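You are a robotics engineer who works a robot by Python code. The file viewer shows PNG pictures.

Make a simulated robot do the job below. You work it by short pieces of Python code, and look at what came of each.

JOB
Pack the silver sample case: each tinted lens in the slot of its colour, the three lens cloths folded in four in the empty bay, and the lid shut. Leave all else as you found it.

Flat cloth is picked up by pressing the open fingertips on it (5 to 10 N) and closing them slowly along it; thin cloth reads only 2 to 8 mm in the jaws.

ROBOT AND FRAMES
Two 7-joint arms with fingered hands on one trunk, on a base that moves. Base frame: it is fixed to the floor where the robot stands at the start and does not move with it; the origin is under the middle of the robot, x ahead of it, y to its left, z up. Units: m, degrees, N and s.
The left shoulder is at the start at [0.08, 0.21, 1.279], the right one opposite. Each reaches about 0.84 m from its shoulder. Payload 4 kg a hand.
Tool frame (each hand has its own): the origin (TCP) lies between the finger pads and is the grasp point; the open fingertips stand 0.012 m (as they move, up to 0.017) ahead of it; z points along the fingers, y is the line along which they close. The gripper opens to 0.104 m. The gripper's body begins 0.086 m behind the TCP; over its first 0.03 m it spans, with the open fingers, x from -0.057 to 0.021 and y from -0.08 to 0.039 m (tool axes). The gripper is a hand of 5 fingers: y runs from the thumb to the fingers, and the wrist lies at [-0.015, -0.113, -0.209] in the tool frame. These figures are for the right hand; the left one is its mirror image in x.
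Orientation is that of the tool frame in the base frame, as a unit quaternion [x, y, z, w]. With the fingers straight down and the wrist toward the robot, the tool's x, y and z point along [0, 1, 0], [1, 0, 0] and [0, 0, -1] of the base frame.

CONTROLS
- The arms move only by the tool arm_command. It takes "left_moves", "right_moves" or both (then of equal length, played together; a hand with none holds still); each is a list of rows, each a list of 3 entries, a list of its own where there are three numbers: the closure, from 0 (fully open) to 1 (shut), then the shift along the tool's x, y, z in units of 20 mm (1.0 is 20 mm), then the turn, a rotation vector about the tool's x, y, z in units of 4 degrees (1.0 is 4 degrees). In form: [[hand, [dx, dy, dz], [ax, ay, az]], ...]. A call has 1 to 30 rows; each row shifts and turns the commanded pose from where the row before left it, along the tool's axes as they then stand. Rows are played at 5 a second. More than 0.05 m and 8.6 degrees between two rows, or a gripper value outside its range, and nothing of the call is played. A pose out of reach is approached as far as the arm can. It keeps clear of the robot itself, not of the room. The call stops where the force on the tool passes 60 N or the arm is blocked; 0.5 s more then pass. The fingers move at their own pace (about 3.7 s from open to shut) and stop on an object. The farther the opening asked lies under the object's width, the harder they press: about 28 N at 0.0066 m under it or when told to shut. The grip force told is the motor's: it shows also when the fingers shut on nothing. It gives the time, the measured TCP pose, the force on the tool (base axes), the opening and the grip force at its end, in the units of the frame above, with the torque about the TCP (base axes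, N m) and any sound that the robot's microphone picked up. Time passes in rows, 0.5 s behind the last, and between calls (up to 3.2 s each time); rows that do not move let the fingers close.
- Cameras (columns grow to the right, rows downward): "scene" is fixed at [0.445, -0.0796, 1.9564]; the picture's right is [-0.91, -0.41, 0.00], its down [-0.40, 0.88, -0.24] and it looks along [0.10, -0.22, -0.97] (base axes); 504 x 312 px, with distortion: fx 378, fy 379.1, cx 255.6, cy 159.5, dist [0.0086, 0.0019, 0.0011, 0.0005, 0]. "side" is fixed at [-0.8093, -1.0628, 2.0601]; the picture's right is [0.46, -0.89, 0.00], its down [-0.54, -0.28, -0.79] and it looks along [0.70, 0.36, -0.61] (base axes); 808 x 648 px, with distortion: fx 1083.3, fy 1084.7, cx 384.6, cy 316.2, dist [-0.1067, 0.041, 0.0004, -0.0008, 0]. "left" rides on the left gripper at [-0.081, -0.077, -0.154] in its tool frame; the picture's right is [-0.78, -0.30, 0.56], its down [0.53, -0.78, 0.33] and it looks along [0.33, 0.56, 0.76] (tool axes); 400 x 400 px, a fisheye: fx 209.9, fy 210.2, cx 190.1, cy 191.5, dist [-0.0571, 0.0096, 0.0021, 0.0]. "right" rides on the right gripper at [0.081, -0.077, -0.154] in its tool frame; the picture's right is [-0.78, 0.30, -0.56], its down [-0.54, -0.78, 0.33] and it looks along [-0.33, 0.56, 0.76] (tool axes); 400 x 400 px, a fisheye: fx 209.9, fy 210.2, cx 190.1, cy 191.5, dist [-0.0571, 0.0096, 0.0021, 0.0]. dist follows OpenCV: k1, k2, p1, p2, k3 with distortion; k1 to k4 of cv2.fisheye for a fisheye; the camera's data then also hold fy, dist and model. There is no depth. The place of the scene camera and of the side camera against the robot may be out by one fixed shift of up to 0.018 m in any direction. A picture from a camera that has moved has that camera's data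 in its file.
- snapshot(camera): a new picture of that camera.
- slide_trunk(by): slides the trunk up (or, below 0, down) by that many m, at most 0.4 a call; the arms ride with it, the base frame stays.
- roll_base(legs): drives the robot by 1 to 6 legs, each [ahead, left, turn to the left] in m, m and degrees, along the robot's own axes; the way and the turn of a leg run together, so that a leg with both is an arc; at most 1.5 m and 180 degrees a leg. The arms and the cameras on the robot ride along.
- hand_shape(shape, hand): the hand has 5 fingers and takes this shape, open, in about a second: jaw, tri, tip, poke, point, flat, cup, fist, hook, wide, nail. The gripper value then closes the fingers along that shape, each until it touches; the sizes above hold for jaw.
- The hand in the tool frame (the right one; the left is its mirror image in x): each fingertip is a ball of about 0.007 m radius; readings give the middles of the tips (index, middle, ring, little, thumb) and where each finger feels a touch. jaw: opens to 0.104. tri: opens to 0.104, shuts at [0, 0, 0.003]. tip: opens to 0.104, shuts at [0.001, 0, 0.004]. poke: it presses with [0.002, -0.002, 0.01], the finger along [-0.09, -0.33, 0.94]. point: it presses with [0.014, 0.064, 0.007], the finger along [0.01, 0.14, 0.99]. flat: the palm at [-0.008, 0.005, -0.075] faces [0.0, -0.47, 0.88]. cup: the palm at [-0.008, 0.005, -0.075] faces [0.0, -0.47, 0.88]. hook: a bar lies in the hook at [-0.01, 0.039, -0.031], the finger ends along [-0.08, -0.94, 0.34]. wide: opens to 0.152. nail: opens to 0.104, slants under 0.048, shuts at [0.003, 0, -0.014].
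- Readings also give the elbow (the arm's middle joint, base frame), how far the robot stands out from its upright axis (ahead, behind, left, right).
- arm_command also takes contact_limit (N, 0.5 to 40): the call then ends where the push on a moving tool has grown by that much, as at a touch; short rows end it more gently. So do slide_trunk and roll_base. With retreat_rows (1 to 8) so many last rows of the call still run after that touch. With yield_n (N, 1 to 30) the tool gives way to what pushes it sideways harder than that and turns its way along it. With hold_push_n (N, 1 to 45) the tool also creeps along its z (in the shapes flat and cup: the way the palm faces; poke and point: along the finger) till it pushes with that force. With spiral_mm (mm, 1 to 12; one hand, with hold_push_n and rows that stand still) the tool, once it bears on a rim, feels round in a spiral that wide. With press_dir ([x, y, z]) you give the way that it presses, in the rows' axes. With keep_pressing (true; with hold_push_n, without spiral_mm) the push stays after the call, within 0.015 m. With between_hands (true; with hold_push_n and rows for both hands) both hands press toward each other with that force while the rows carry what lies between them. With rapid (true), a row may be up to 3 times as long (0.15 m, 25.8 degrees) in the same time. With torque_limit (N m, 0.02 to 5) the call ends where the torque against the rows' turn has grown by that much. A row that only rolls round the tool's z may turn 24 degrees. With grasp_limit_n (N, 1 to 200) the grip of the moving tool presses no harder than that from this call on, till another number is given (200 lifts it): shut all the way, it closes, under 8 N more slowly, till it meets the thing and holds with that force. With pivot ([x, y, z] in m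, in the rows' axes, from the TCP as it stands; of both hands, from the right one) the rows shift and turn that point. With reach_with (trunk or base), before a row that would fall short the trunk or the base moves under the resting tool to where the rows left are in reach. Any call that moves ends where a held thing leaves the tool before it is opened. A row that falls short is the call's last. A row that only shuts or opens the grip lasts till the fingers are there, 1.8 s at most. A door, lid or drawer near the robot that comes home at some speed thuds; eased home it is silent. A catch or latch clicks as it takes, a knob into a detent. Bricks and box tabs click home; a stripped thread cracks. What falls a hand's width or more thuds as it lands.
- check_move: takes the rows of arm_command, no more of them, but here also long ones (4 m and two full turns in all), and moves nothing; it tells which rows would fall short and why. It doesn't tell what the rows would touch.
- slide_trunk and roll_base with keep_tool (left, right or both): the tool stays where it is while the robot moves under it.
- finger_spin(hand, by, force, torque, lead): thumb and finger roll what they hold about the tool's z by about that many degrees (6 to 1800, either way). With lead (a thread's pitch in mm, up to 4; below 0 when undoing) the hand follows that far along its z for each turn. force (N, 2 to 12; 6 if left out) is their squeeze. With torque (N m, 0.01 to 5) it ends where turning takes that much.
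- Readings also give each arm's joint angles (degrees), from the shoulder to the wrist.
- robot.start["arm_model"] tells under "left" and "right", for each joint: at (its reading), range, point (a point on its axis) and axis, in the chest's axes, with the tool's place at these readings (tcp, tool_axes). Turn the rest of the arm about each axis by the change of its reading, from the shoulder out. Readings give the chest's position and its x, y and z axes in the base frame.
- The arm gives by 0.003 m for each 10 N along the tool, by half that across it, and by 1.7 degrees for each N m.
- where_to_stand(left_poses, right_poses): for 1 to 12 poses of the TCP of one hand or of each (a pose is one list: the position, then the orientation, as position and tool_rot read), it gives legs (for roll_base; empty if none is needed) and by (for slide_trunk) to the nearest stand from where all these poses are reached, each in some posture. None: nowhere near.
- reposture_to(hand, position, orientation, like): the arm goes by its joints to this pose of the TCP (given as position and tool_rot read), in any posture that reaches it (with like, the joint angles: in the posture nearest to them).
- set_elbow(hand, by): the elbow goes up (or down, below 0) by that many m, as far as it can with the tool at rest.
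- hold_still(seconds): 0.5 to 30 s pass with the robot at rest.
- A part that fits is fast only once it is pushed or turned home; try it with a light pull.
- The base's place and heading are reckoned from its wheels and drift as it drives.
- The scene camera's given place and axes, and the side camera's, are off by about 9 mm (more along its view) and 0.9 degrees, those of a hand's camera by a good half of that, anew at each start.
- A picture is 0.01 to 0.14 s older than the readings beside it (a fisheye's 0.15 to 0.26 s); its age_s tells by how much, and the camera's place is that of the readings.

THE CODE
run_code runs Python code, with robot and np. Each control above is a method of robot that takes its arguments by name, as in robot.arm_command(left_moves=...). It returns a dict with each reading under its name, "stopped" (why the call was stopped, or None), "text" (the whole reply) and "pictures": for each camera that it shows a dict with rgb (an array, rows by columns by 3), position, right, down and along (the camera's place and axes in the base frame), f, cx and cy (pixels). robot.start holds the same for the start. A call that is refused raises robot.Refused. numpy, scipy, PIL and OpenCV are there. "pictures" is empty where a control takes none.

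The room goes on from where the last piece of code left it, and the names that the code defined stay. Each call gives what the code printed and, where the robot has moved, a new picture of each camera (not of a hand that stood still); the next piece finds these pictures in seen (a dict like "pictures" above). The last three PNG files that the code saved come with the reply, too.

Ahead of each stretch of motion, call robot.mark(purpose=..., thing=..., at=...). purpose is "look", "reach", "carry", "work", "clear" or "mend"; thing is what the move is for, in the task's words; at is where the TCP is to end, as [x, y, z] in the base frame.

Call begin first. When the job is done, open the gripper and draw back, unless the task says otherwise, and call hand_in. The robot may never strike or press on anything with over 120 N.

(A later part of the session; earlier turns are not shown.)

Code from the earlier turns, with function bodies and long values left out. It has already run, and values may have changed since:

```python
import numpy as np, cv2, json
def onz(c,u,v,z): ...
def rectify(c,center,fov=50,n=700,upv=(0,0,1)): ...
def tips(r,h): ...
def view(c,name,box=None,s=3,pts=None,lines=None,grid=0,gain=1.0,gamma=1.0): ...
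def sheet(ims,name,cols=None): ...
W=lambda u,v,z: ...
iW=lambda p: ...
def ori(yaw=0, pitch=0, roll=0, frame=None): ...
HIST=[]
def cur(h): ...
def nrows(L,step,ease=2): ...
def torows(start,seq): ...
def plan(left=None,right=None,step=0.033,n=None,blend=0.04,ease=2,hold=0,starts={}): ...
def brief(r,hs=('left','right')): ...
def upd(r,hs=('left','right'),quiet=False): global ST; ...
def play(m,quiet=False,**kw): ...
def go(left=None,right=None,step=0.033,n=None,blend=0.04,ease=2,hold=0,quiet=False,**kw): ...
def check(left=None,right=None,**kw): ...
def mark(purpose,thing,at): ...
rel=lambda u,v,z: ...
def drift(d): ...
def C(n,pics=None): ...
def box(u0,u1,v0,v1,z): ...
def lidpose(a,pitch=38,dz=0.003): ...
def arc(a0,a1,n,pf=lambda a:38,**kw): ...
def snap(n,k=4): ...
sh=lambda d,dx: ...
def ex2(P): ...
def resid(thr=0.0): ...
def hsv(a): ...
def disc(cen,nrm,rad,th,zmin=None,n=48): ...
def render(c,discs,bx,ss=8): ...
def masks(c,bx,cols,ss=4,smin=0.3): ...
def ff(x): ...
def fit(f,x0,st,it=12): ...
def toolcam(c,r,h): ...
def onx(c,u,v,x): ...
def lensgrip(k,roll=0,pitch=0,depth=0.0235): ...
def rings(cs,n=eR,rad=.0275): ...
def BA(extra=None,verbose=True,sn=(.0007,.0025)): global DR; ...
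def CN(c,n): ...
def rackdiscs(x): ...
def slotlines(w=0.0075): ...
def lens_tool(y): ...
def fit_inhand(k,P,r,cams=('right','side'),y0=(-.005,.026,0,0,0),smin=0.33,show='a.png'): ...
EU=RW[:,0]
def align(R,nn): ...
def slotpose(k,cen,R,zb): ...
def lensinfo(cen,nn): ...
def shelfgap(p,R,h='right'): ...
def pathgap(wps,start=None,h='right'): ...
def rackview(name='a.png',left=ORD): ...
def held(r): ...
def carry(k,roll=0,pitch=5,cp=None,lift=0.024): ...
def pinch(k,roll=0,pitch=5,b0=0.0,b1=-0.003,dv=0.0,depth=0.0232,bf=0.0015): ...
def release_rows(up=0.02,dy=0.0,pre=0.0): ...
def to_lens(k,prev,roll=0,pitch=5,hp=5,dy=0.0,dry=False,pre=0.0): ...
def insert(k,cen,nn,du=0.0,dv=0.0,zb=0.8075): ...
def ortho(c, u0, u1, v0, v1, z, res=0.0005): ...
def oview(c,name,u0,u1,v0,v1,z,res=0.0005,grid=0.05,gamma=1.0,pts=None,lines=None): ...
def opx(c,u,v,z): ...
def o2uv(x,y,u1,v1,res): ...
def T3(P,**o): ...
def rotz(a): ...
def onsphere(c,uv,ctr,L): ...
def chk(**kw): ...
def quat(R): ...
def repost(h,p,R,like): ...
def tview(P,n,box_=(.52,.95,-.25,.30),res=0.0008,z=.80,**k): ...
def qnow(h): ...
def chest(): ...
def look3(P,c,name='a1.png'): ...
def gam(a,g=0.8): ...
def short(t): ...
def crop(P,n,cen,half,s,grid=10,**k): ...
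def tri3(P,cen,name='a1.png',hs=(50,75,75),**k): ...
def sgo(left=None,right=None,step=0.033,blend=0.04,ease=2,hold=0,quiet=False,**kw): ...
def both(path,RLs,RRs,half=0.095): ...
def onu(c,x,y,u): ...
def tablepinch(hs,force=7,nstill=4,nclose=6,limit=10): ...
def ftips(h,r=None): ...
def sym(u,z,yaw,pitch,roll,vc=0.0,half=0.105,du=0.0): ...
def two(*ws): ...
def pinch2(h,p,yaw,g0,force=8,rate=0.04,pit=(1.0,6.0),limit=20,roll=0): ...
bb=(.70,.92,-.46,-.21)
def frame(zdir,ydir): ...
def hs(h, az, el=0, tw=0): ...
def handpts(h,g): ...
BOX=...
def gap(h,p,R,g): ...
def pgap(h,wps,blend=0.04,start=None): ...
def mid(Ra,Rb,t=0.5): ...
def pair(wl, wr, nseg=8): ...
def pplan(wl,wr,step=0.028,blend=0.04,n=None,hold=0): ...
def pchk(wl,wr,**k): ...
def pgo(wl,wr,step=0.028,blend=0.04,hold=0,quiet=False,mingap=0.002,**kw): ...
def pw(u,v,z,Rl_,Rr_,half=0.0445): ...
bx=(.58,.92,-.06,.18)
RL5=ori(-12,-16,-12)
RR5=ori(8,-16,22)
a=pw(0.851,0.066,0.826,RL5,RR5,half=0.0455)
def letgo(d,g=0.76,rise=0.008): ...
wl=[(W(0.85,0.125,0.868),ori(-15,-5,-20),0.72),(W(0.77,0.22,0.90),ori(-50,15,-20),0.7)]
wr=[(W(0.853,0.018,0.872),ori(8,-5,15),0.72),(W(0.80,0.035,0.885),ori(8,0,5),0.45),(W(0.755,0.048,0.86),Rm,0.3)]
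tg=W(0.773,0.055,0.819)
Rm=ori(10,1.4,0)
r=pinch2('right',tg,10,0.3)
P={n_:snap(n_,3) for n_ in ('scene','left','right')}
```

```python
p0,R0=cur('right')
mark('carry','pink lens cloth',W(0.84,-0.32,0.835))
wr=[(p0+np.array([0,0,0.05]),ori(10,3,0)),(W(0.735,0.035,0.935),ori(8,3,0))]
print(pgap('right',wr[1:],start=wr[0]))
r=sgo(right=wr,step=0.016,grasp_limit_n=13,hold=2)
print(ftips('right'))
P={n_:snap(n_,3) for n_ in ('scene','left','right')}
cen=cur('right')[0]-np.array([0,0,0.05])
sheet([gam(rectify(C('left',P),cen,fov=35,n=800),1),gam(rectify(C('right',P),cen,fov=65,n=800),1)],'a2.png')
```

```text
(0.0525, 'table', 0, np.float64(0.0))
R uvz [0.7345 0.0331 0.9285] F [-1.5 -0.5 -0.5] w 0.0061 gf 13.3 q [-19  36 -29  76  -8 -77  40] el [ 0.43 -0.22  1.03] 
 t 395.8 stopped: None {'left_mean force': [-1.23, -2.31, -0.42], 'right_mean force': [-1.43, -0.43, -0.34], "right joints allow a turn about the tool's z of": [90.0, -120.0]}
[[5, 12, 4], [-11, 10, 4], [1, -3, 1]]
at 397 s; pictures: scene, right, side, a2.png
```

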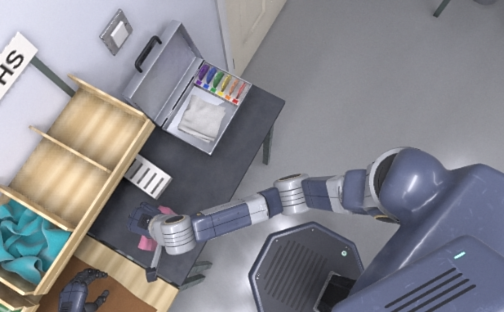

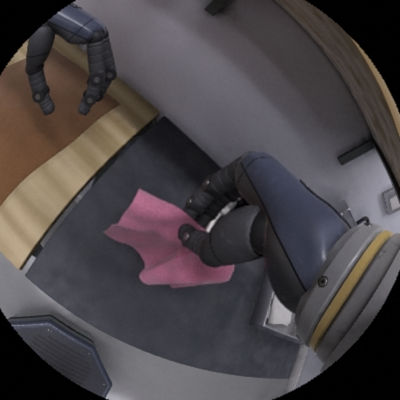

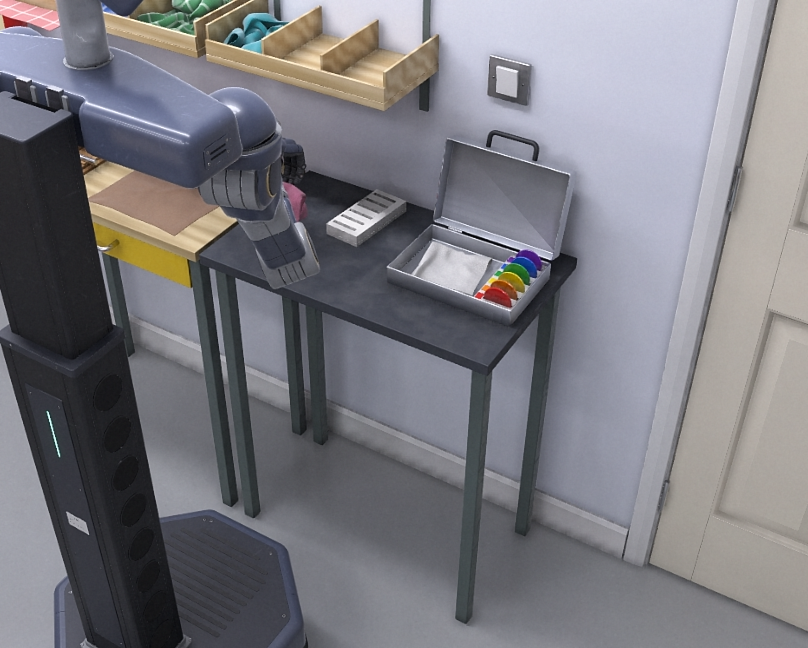

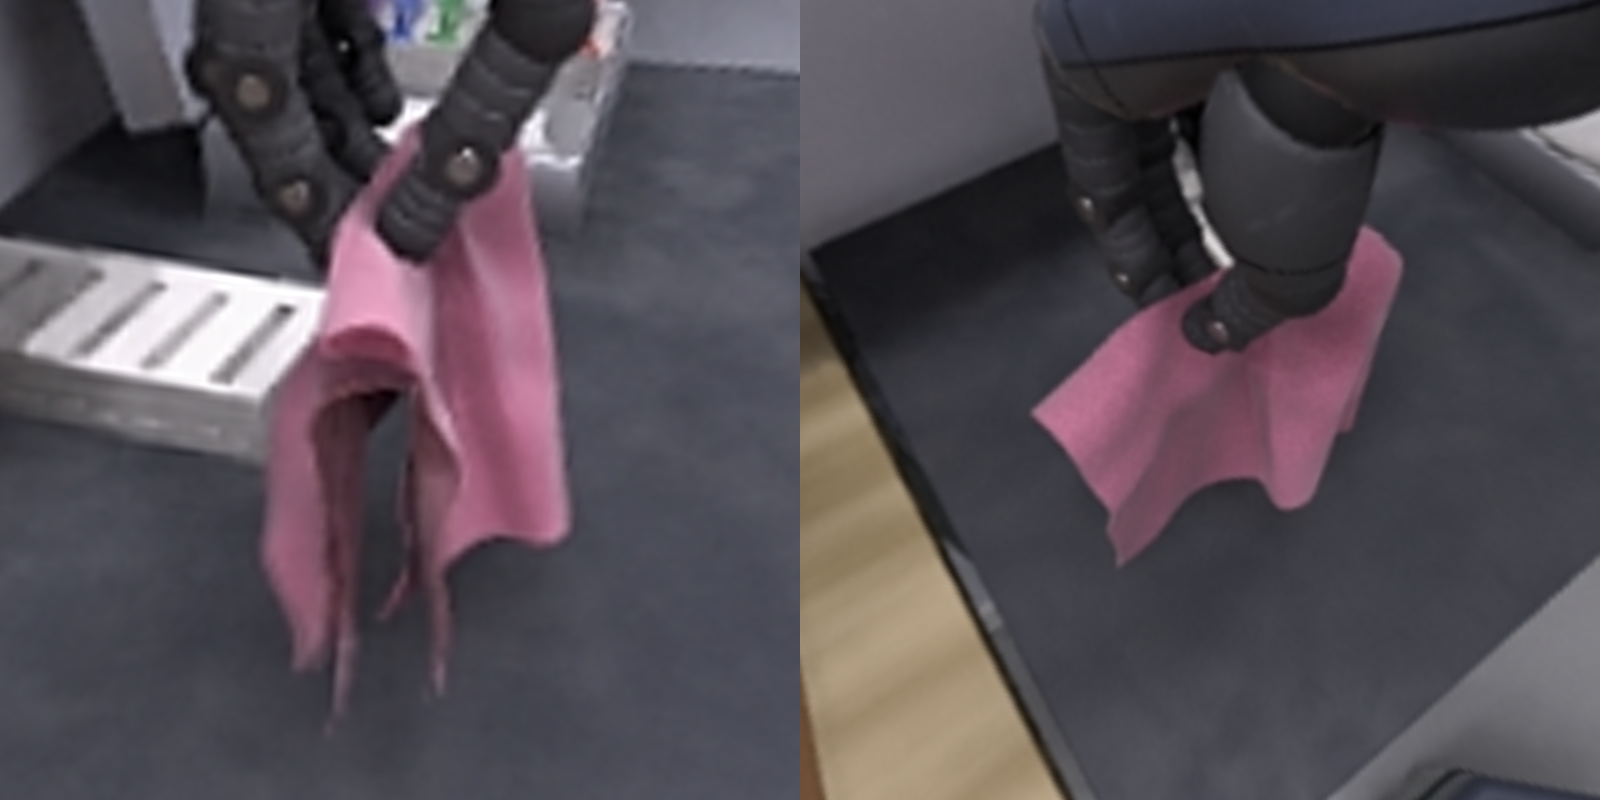

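```python
VB=-0.323
wr=[(W(0.665,-0.12,0.94),ori(4,2,0)),(W(0.66,VB,0.922),ori(0,0,0)),(W(0.725,VB,0.897),ori(0,-2,0)),(W(0.79,VB,0.863),ori(0,-7,0)),(W(0.848,VB,0.838),ori(0,-14,0))]
print(pgap('right',wr,blend=0.03),gap('right',wr[-1][0]+np.array([0,0,.006]),wr[-1][1],0.76))
r=sgo(right=wr,step=0.022,blend=0.03,grasp_limit_n=13)
print(ftips('right'))
P={n_:snap(n_,3) for n_ in ('scene','right','side')}
sheet([tview(P,'scene',bb,res=0.0004,grid=0.02,z=.816),tview(P,'right',bb,res=0.0004,grid=0.02,z=.816),crop(P,'side',W(.8,-.33,.82),70,4.2,grid=0)],'a1.png')
```

```text
(0.0185, 'case_b', 1, np.float64(1.0)) (0.0151, 'case_b', 8)
R uvz [ 0.8469 -0.3241  0.8376] F [ 1.   1.8 -0.1] w 0.0061 gf 13.2 q [ 13  49 -10  38  10 -64  -7] el [ 0.49 -0.31  1.07] 
 t 403.4 stopped: None {"right joints allow a turn about the tool's z of": [60.0, -30.0]}
[[5, 12, 4], [-11, 10, 4], [1, -3, 1]]
at 403 s; pictures: scene, right, side, a1.png
```

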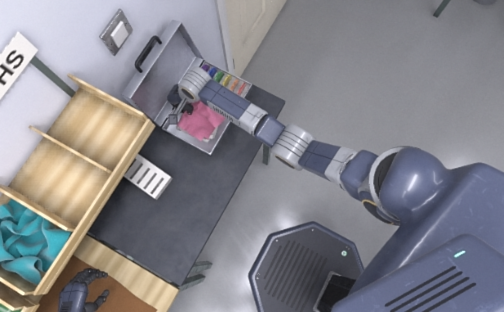

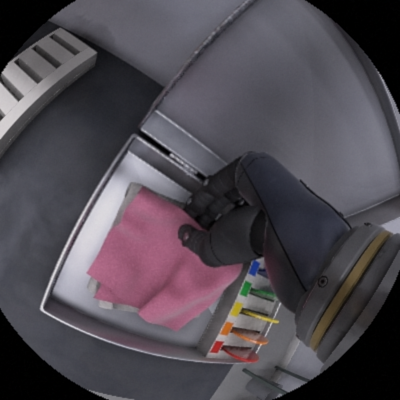

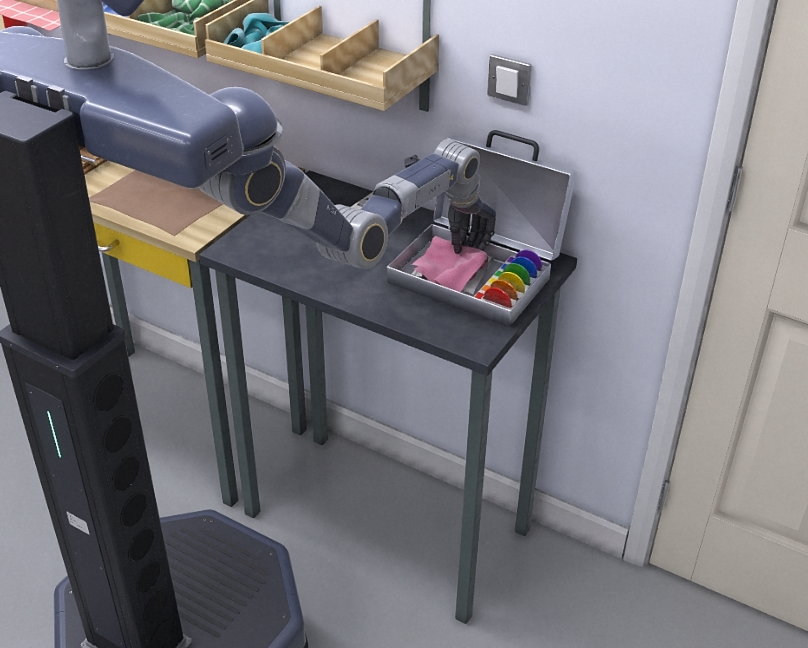

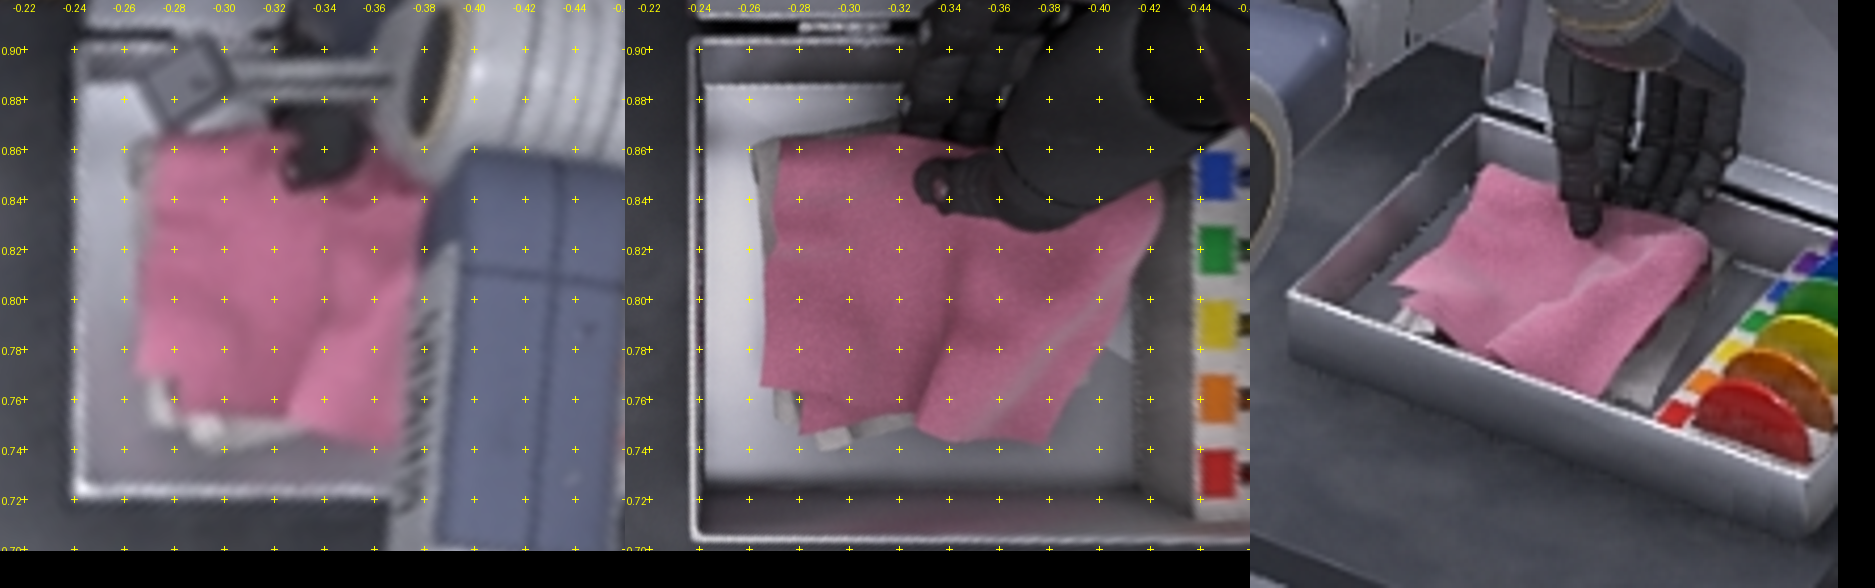

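```python
R1=ori(0,-16,0)
r=sgo(right=[(W(0.852,-0.325,0.833),R1)],step=0.012,quiet=True)
mark('clear','pink lens cloth',W(0.75,-0.26,0.95))
p0=cur('right')[0]
play({'right_moves':torows(cur('right'),[(p0+np.array([0,0,.002]),R1,0.86),(p0+np.array([0,0,.005]),R1,0.79),(p0+np.array([0,0,.012]),R1,0.76),(p0+np.array([0,0,.024])+EU*0.002,R1,0.76),(p0+np.array([0,0,.04])+EU*0.002,ori(0,-10,0),0.74)])},quiet=True)
r=sgo(right=[(W(0.835,-0.317,0.905),ori(0,0,0),0.7),(W(0.74,-0.25,0.96),ori(15,15,5),0.65)],step=0.03)
P={n_:snap(n_,3) for n_ in ('scene','right','side')}
sheet([tview(P,'scene',bb,res=0.0004,grid=0.02,z=.82),tview(P,'right',bb,res=0.0004,grid=0.02,z=.82),crop(P,'side',W(.8,-.33,.82),70,4.2,grid=0)],'a1.png')
```

```text
R uvz [ 0.7399 -0.2492  0.961 ] F [-1.   0.2  0.7] w 0.035 gf 0.2 q [ 19  15  -9 101  26 -69 -21] el [ 0.33 -0.28  0.98] 
 t 408.4 stopped: None {"right joints allow a turn about the tool's z of": [220.0, -180.0]}
at 408 s; pictures: scene, right, side, a1.png
```

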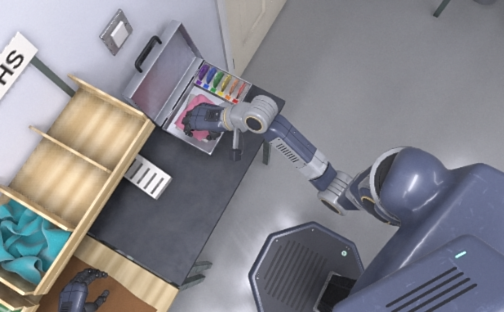

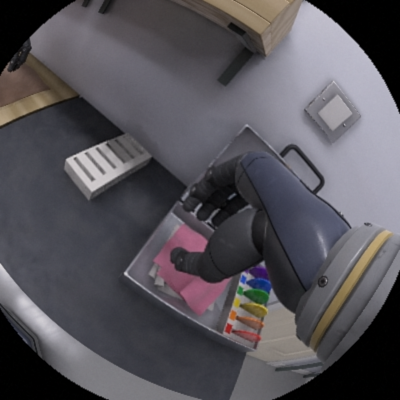

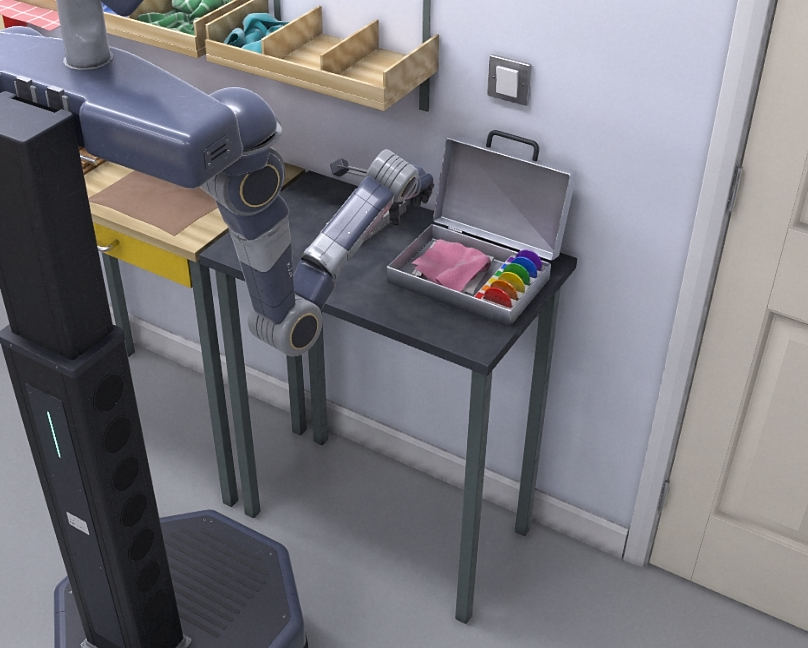

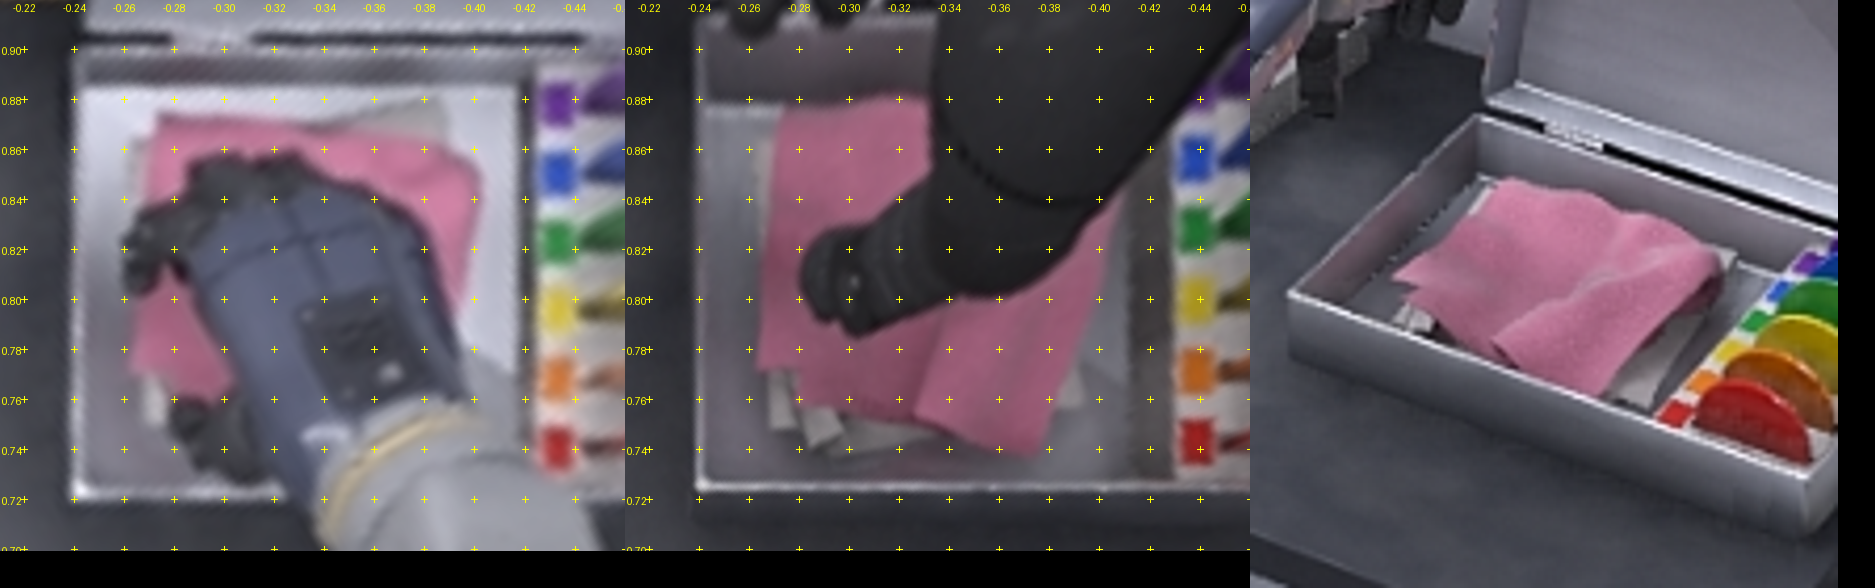

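```python
PB={n_:snap(n_,8) for n_ in ('scene','side')}
cs=C('scene',PB); cd=C('side',PB)
sheet([view(cs,None,box=(0,205,80,295),s=10,grid=10),view(cd,None,box=(210,5,290,65),s=12,grid=10)],'a1.png')
```

```text
at 408 s; pictures: a1.png
```

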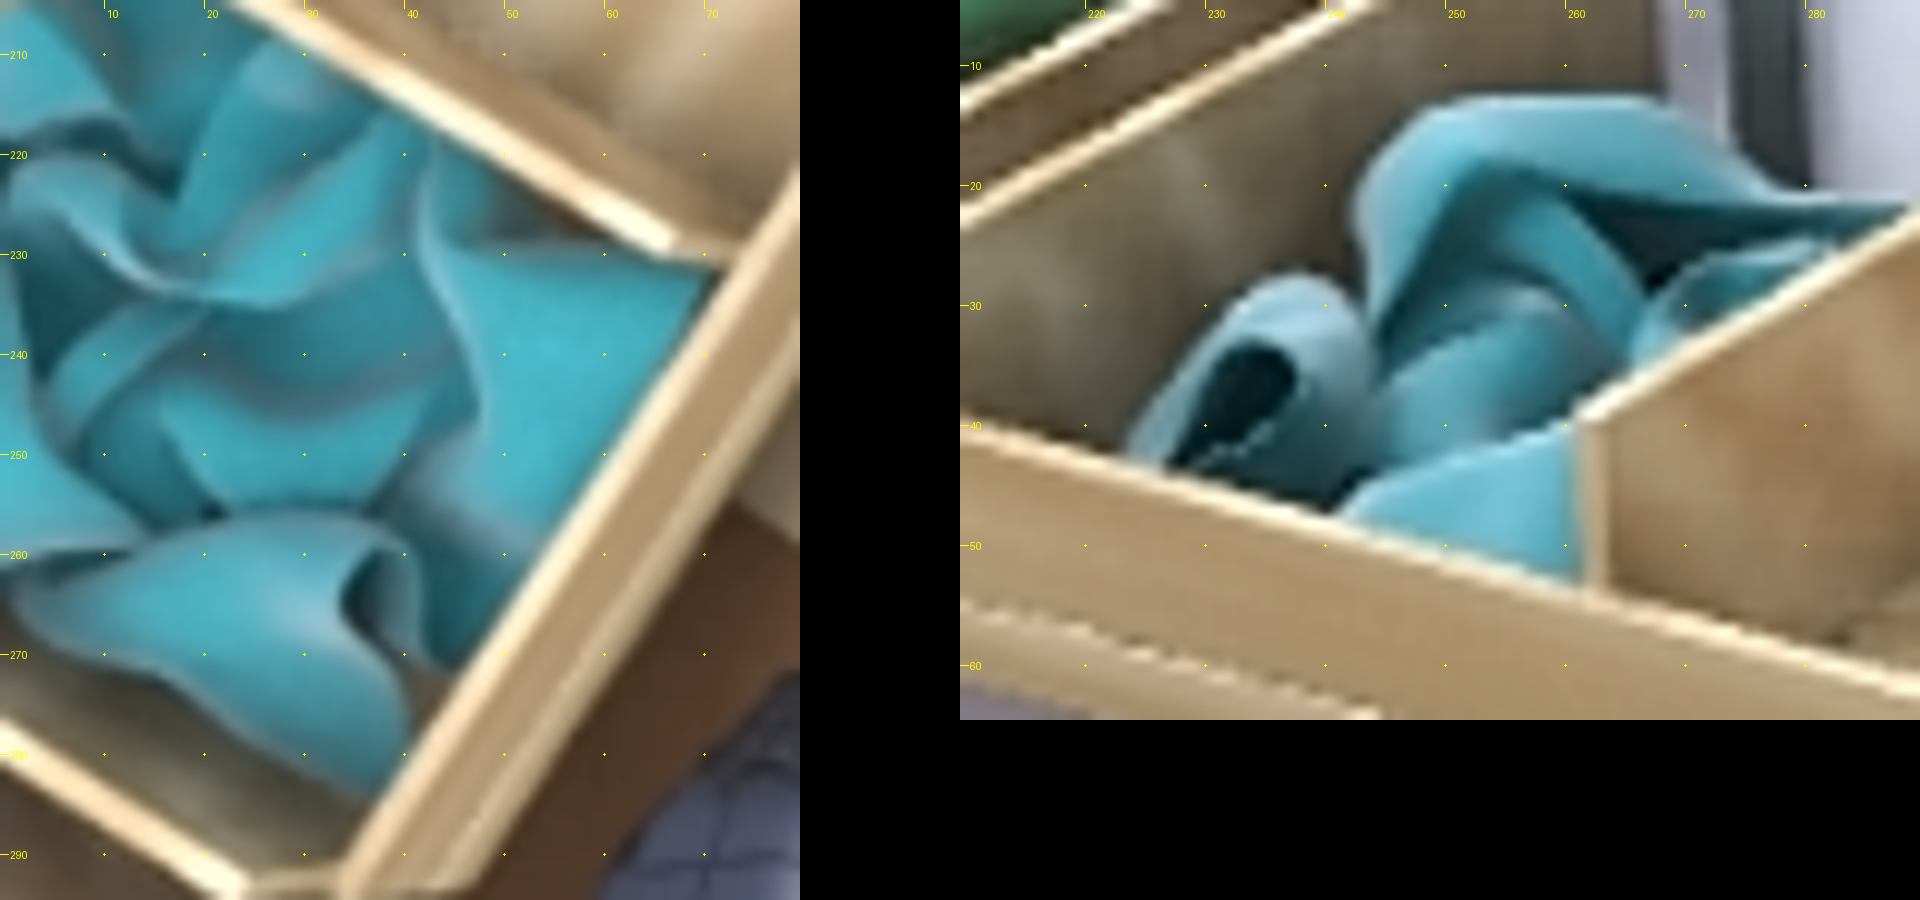

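```python
import inspect
PC={n:snap(n,6) for n in ['scene','side','left','right']}
print(BOX)
cen=W(0.85,0.165,1.16)
sheet([crop(PC,'scene',cen,55,8),crop(PC,'side',cen,55,8)],'a.png')
sheet([view(C('left',PC),None,s=2),view(C('right',PC),None,s=2)],'b.png')
sheet([view(C('scene',PC),None,s=1.9),view(C('side',PC),None,s=1.2)],'c.png')
```

```text
{'shelf': (0.793, 0.99, -0.186, 0.7, 1.123, 1.139), 'lip': (0.793, 0.803, -0.186, 0.7, 1.123, 1.169), 'table': (0.6, 0.99, -0.52, 1.2, 0.77, 0.798), 'rack': (0.79, 0.97, -0.137, -0.04, 0.798, 0.824), 'case_f': (0.718, 0.722, -0.504, -0.237, 0.798, 0.838), 'case_l': (0.718, 0.893, -0.241, -0.237, 0.798, 0.838), 'case_b': (0.889, 0.893, -0.504, -0.237, 0.798, 0.838), 'lens': (0.718, 0.893, -0.504, -0.424, 0.798, 0.864), 'wall': (0.99, 1.2, -2, 2, 0, 2.5), 'brk': (0.81, 0.99, -0.168, -0.142, 1.103, 1.123), 'div0': (0.8, 0.99, -0.186, -0.178, 1.123, 1.2), 'div1': (0.8, 0.99, -0.0465, -0.038500000000000006, 1.123, 1.2), 'div2': (0.8, 0.99, 0.0925, 0.1005, 1.123, 1.2), 'div3': (0.8, 0.99, 0.228, 0.23600000000000002, 1.123, 1.2)}
at 408 s; pictures: a.png, b.png, c.png
```

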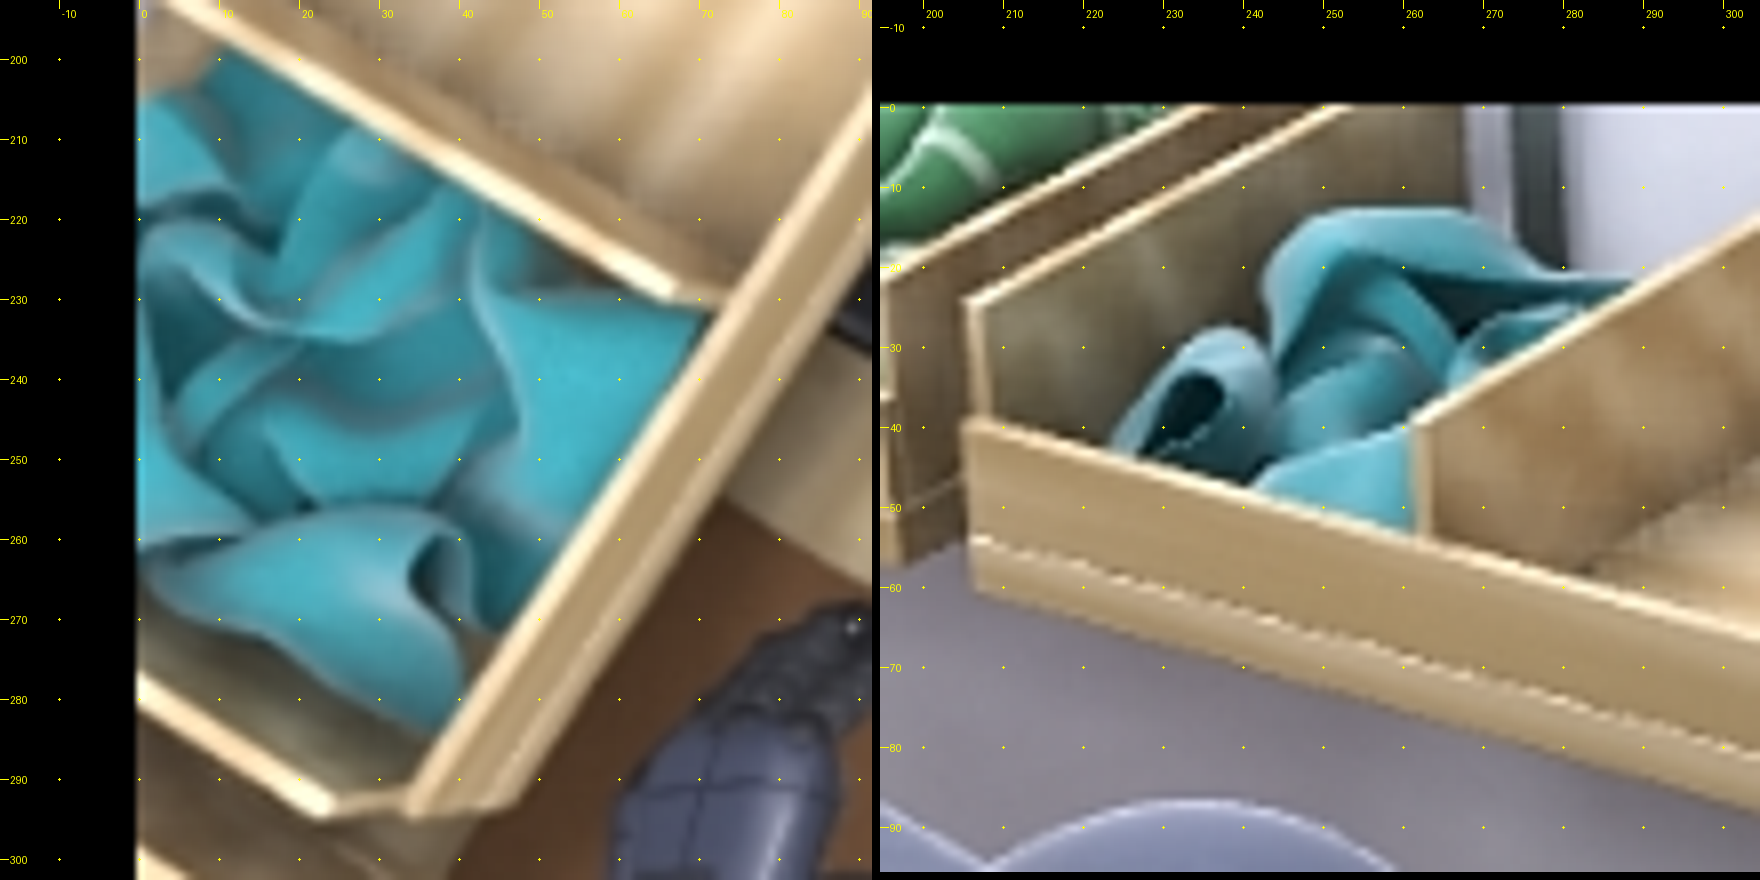

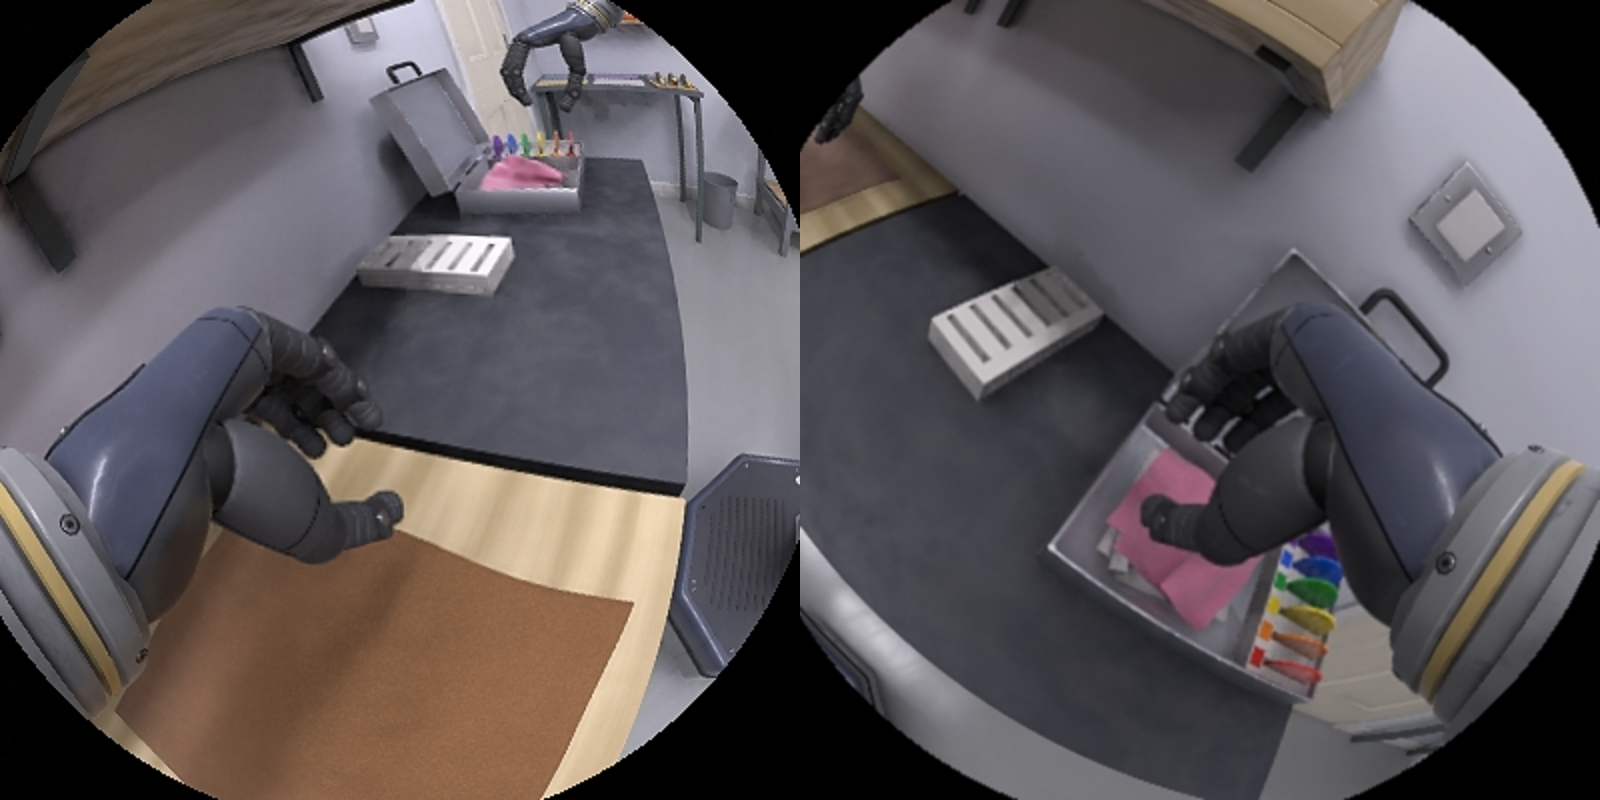

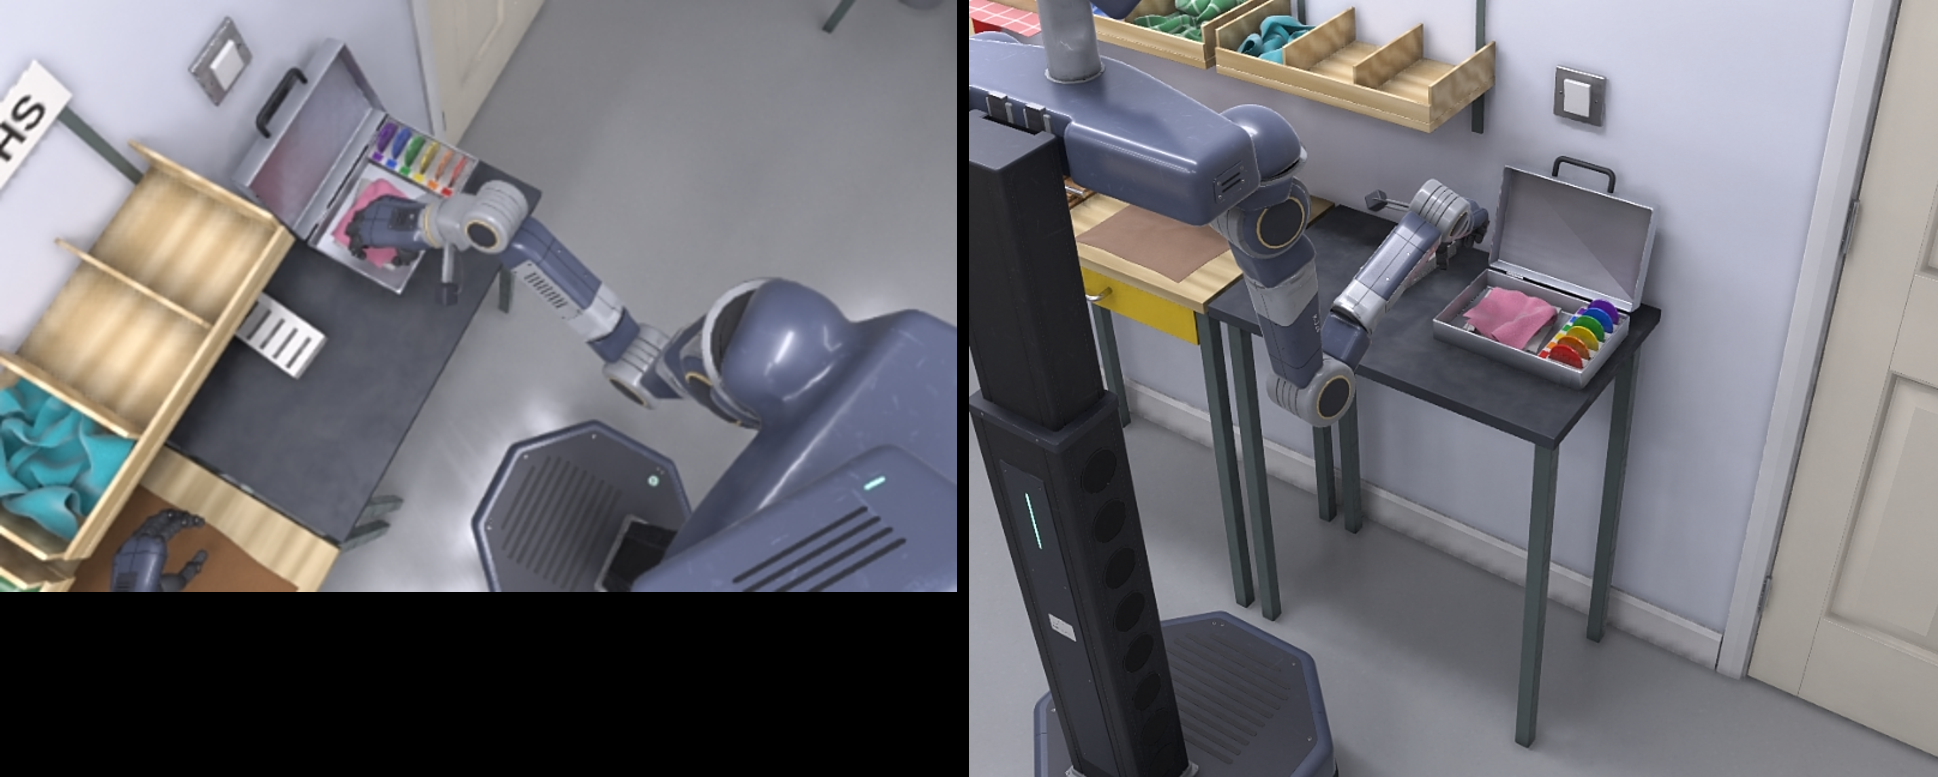

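```python
PD={n:snap(n,12) for n in ['scene','side']}
a=view(C('scene',PD),None,box=(10,220,80,295),s=13,grid=5,gamma=0.8)
b=view(C('side',PD),None,box=(210,12,280,62),s=13,grid=5,gamma=0.8)
sheet([a,b],'a.png')
for s,d in [((35,263),(234,33)),((38,260),(237.5,36)),((37,260),(235,33)),((34,264),(232,35)),((40.5,265),(237,39)),((40,276),(226,43)),((53,257),(242,47))]:
    print(s,d,T3(PD,scene=s,side=d))
c=C('scene',PD)
for z in (1.14,1.155,1.17):
    print(z,[np.round(iW(onz(c,*q,z)),3) for q in [(70,231),(53,257),(45,271),(41,269),(40,277),(38,284)]])
```

```text
(35, 263) (234, 33) (array([0.8255, 0.1838, 1.1833]), array([0.0008, 0.0008]))
(38, 260) (237.5, 36) (array([0.827 , 0.1775, 1.1777]), array([0.0002, 0.0002]))
(37, 260) (235, 33) (array([0.8232, 0.1775, 1.1859]), array([0.0021, 0.0021]))
(34, 264) (232, 35) (array([0.8277, 0.1891, 1.1774]), array([0.0025, 0.0025]))
(40.5, 265) (237, 39) (array([0.8232, 0.1818, 1.1708]), array([0.0042, 0.0042]))
(40, 276) (226, 43) (array([0.8151, 0.203 , 1.1608]), array([0.0031, 0.0031]))
(53, 257) (242, 47) (array([0.813 , 0.1603, 1.1629]), array([0.0027, 0.0027]))
1.14 [array([0.822, 0.107, 1.14 ]), array([0.821, 0.168, 1.14 ]), array([0.819, 0.198, 1.14 ]), array([0.829, 0.199, 1.14 ]), array([0.821, 0.213, 1.14 ]), array([0.816, 0.226, 1.14 ])]
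1.155 [array([0.815, 0.104, 1.155]), array([0.815, 0.164, 1.155]), array([0.812, 0.194, 1.155]), array([0.822, 0.195, 1.155]), array([0.814, 0.208, 1.155]), array([0.81 , 0.221, 1.155])]
1.17 [array([0.808, 0.102, 1.17 ]), array([0.808, 0.16 , 1.17 ]), array([0.806, 0.19 , 1.17 ]), array([0.815, 0.191, 1.17 ]), array([0.807, 0.204, 1.17 ]), array([0.803, 0.217, 1.17 ])]
at 408 s; pictures: a.png
```

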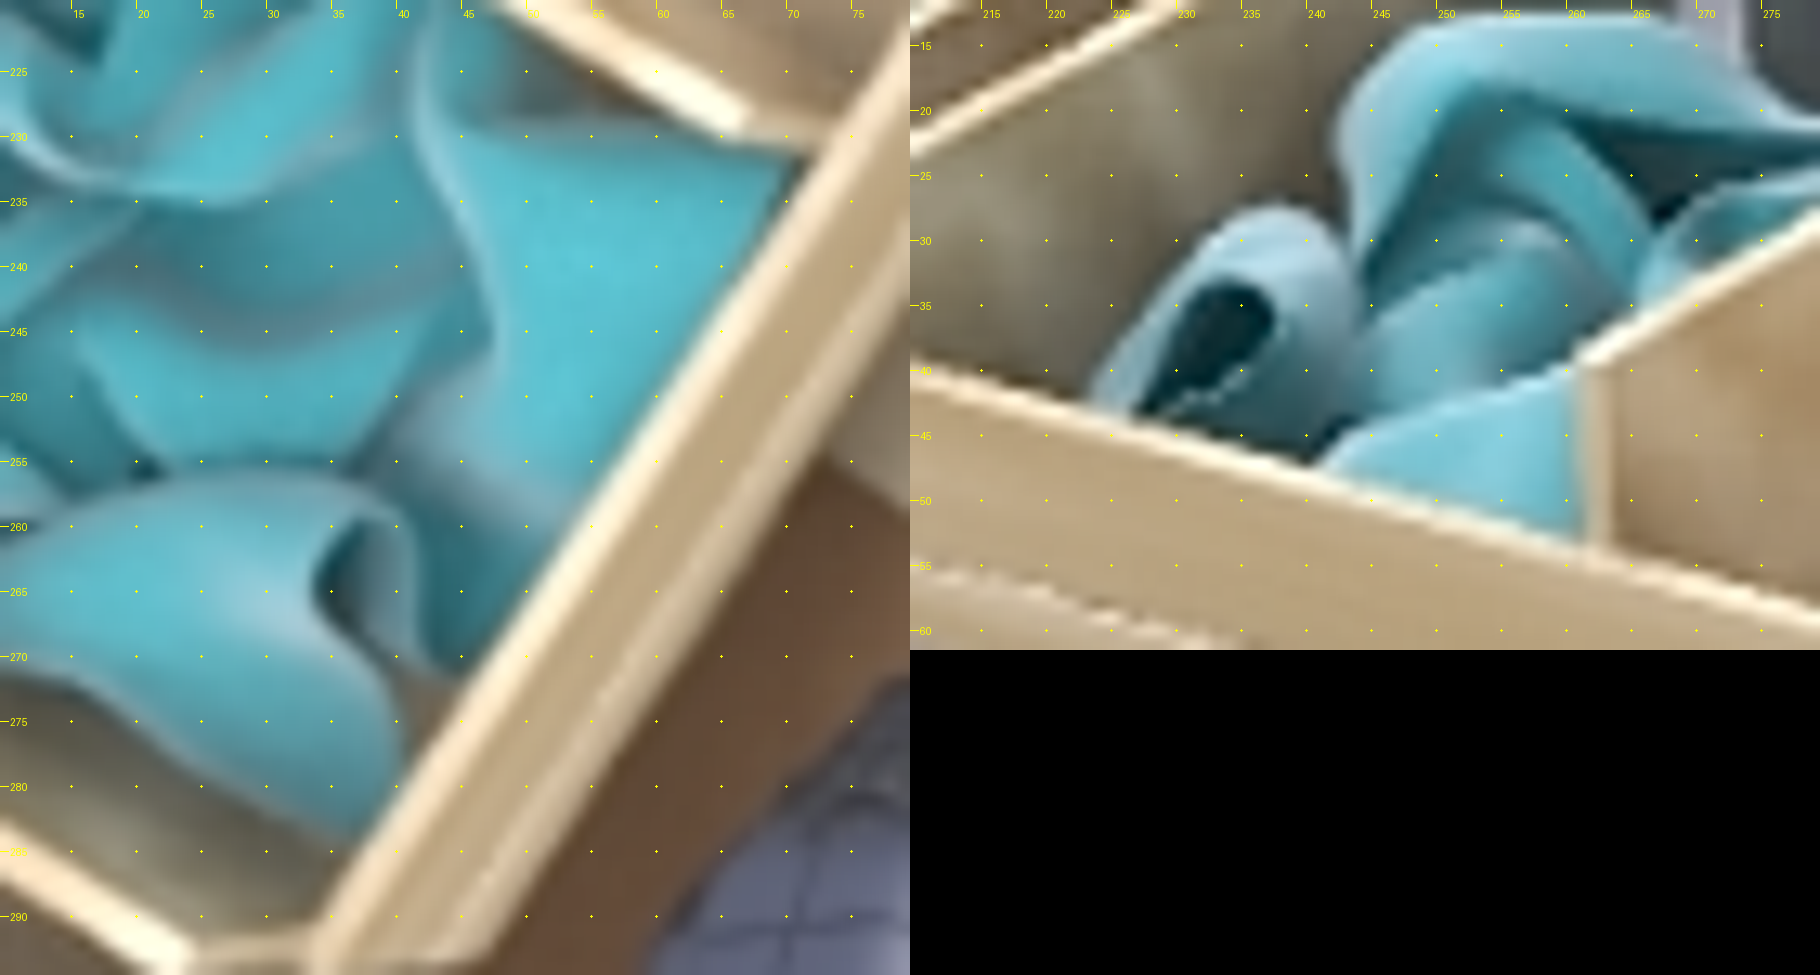

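```python
print(type(HIST),len(HIST)); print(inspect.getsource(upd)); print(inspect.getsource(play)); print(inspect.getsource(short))
import os
L=sorted(os.listdir('/workdir/runs/start0'),key=lambda f:os.path.getmtime('/workdir/runs/start0/'+f)); print(len(L),L[-30:])
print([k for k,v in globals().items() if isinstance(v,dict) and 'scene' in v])
```

```text
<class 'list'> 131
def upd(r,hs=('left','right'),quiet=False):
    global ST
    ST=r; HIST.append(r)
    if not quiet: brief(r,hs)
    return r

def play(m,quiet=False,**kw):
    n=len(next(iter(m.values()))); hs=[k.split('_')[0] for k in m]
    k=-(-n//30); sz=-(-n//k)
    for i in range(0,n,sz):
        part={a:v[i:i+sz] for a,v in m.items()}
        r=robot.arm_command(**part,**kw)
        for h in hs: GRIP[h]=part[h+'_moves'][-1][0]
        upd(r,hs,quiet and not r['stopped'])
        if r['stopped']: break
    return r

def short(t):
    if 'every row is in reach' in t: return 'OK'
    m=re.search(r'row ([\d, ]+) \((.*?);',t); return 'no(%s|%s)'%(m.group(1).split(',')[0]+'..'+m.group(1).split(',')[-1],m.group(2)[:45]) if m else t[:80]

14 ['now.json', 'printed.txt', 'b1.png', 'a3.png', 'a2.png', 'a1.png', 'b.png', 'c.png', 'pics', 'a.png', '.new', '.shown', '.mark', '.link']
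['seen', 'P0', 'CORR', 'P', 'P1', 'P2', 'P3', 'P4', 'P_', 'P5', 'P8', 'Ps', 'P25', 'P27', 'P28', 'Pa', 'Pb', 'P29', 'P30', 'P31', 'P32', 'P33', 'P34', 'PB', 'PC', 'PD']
at 408 s; pictures: none, as the robot has not moved
```

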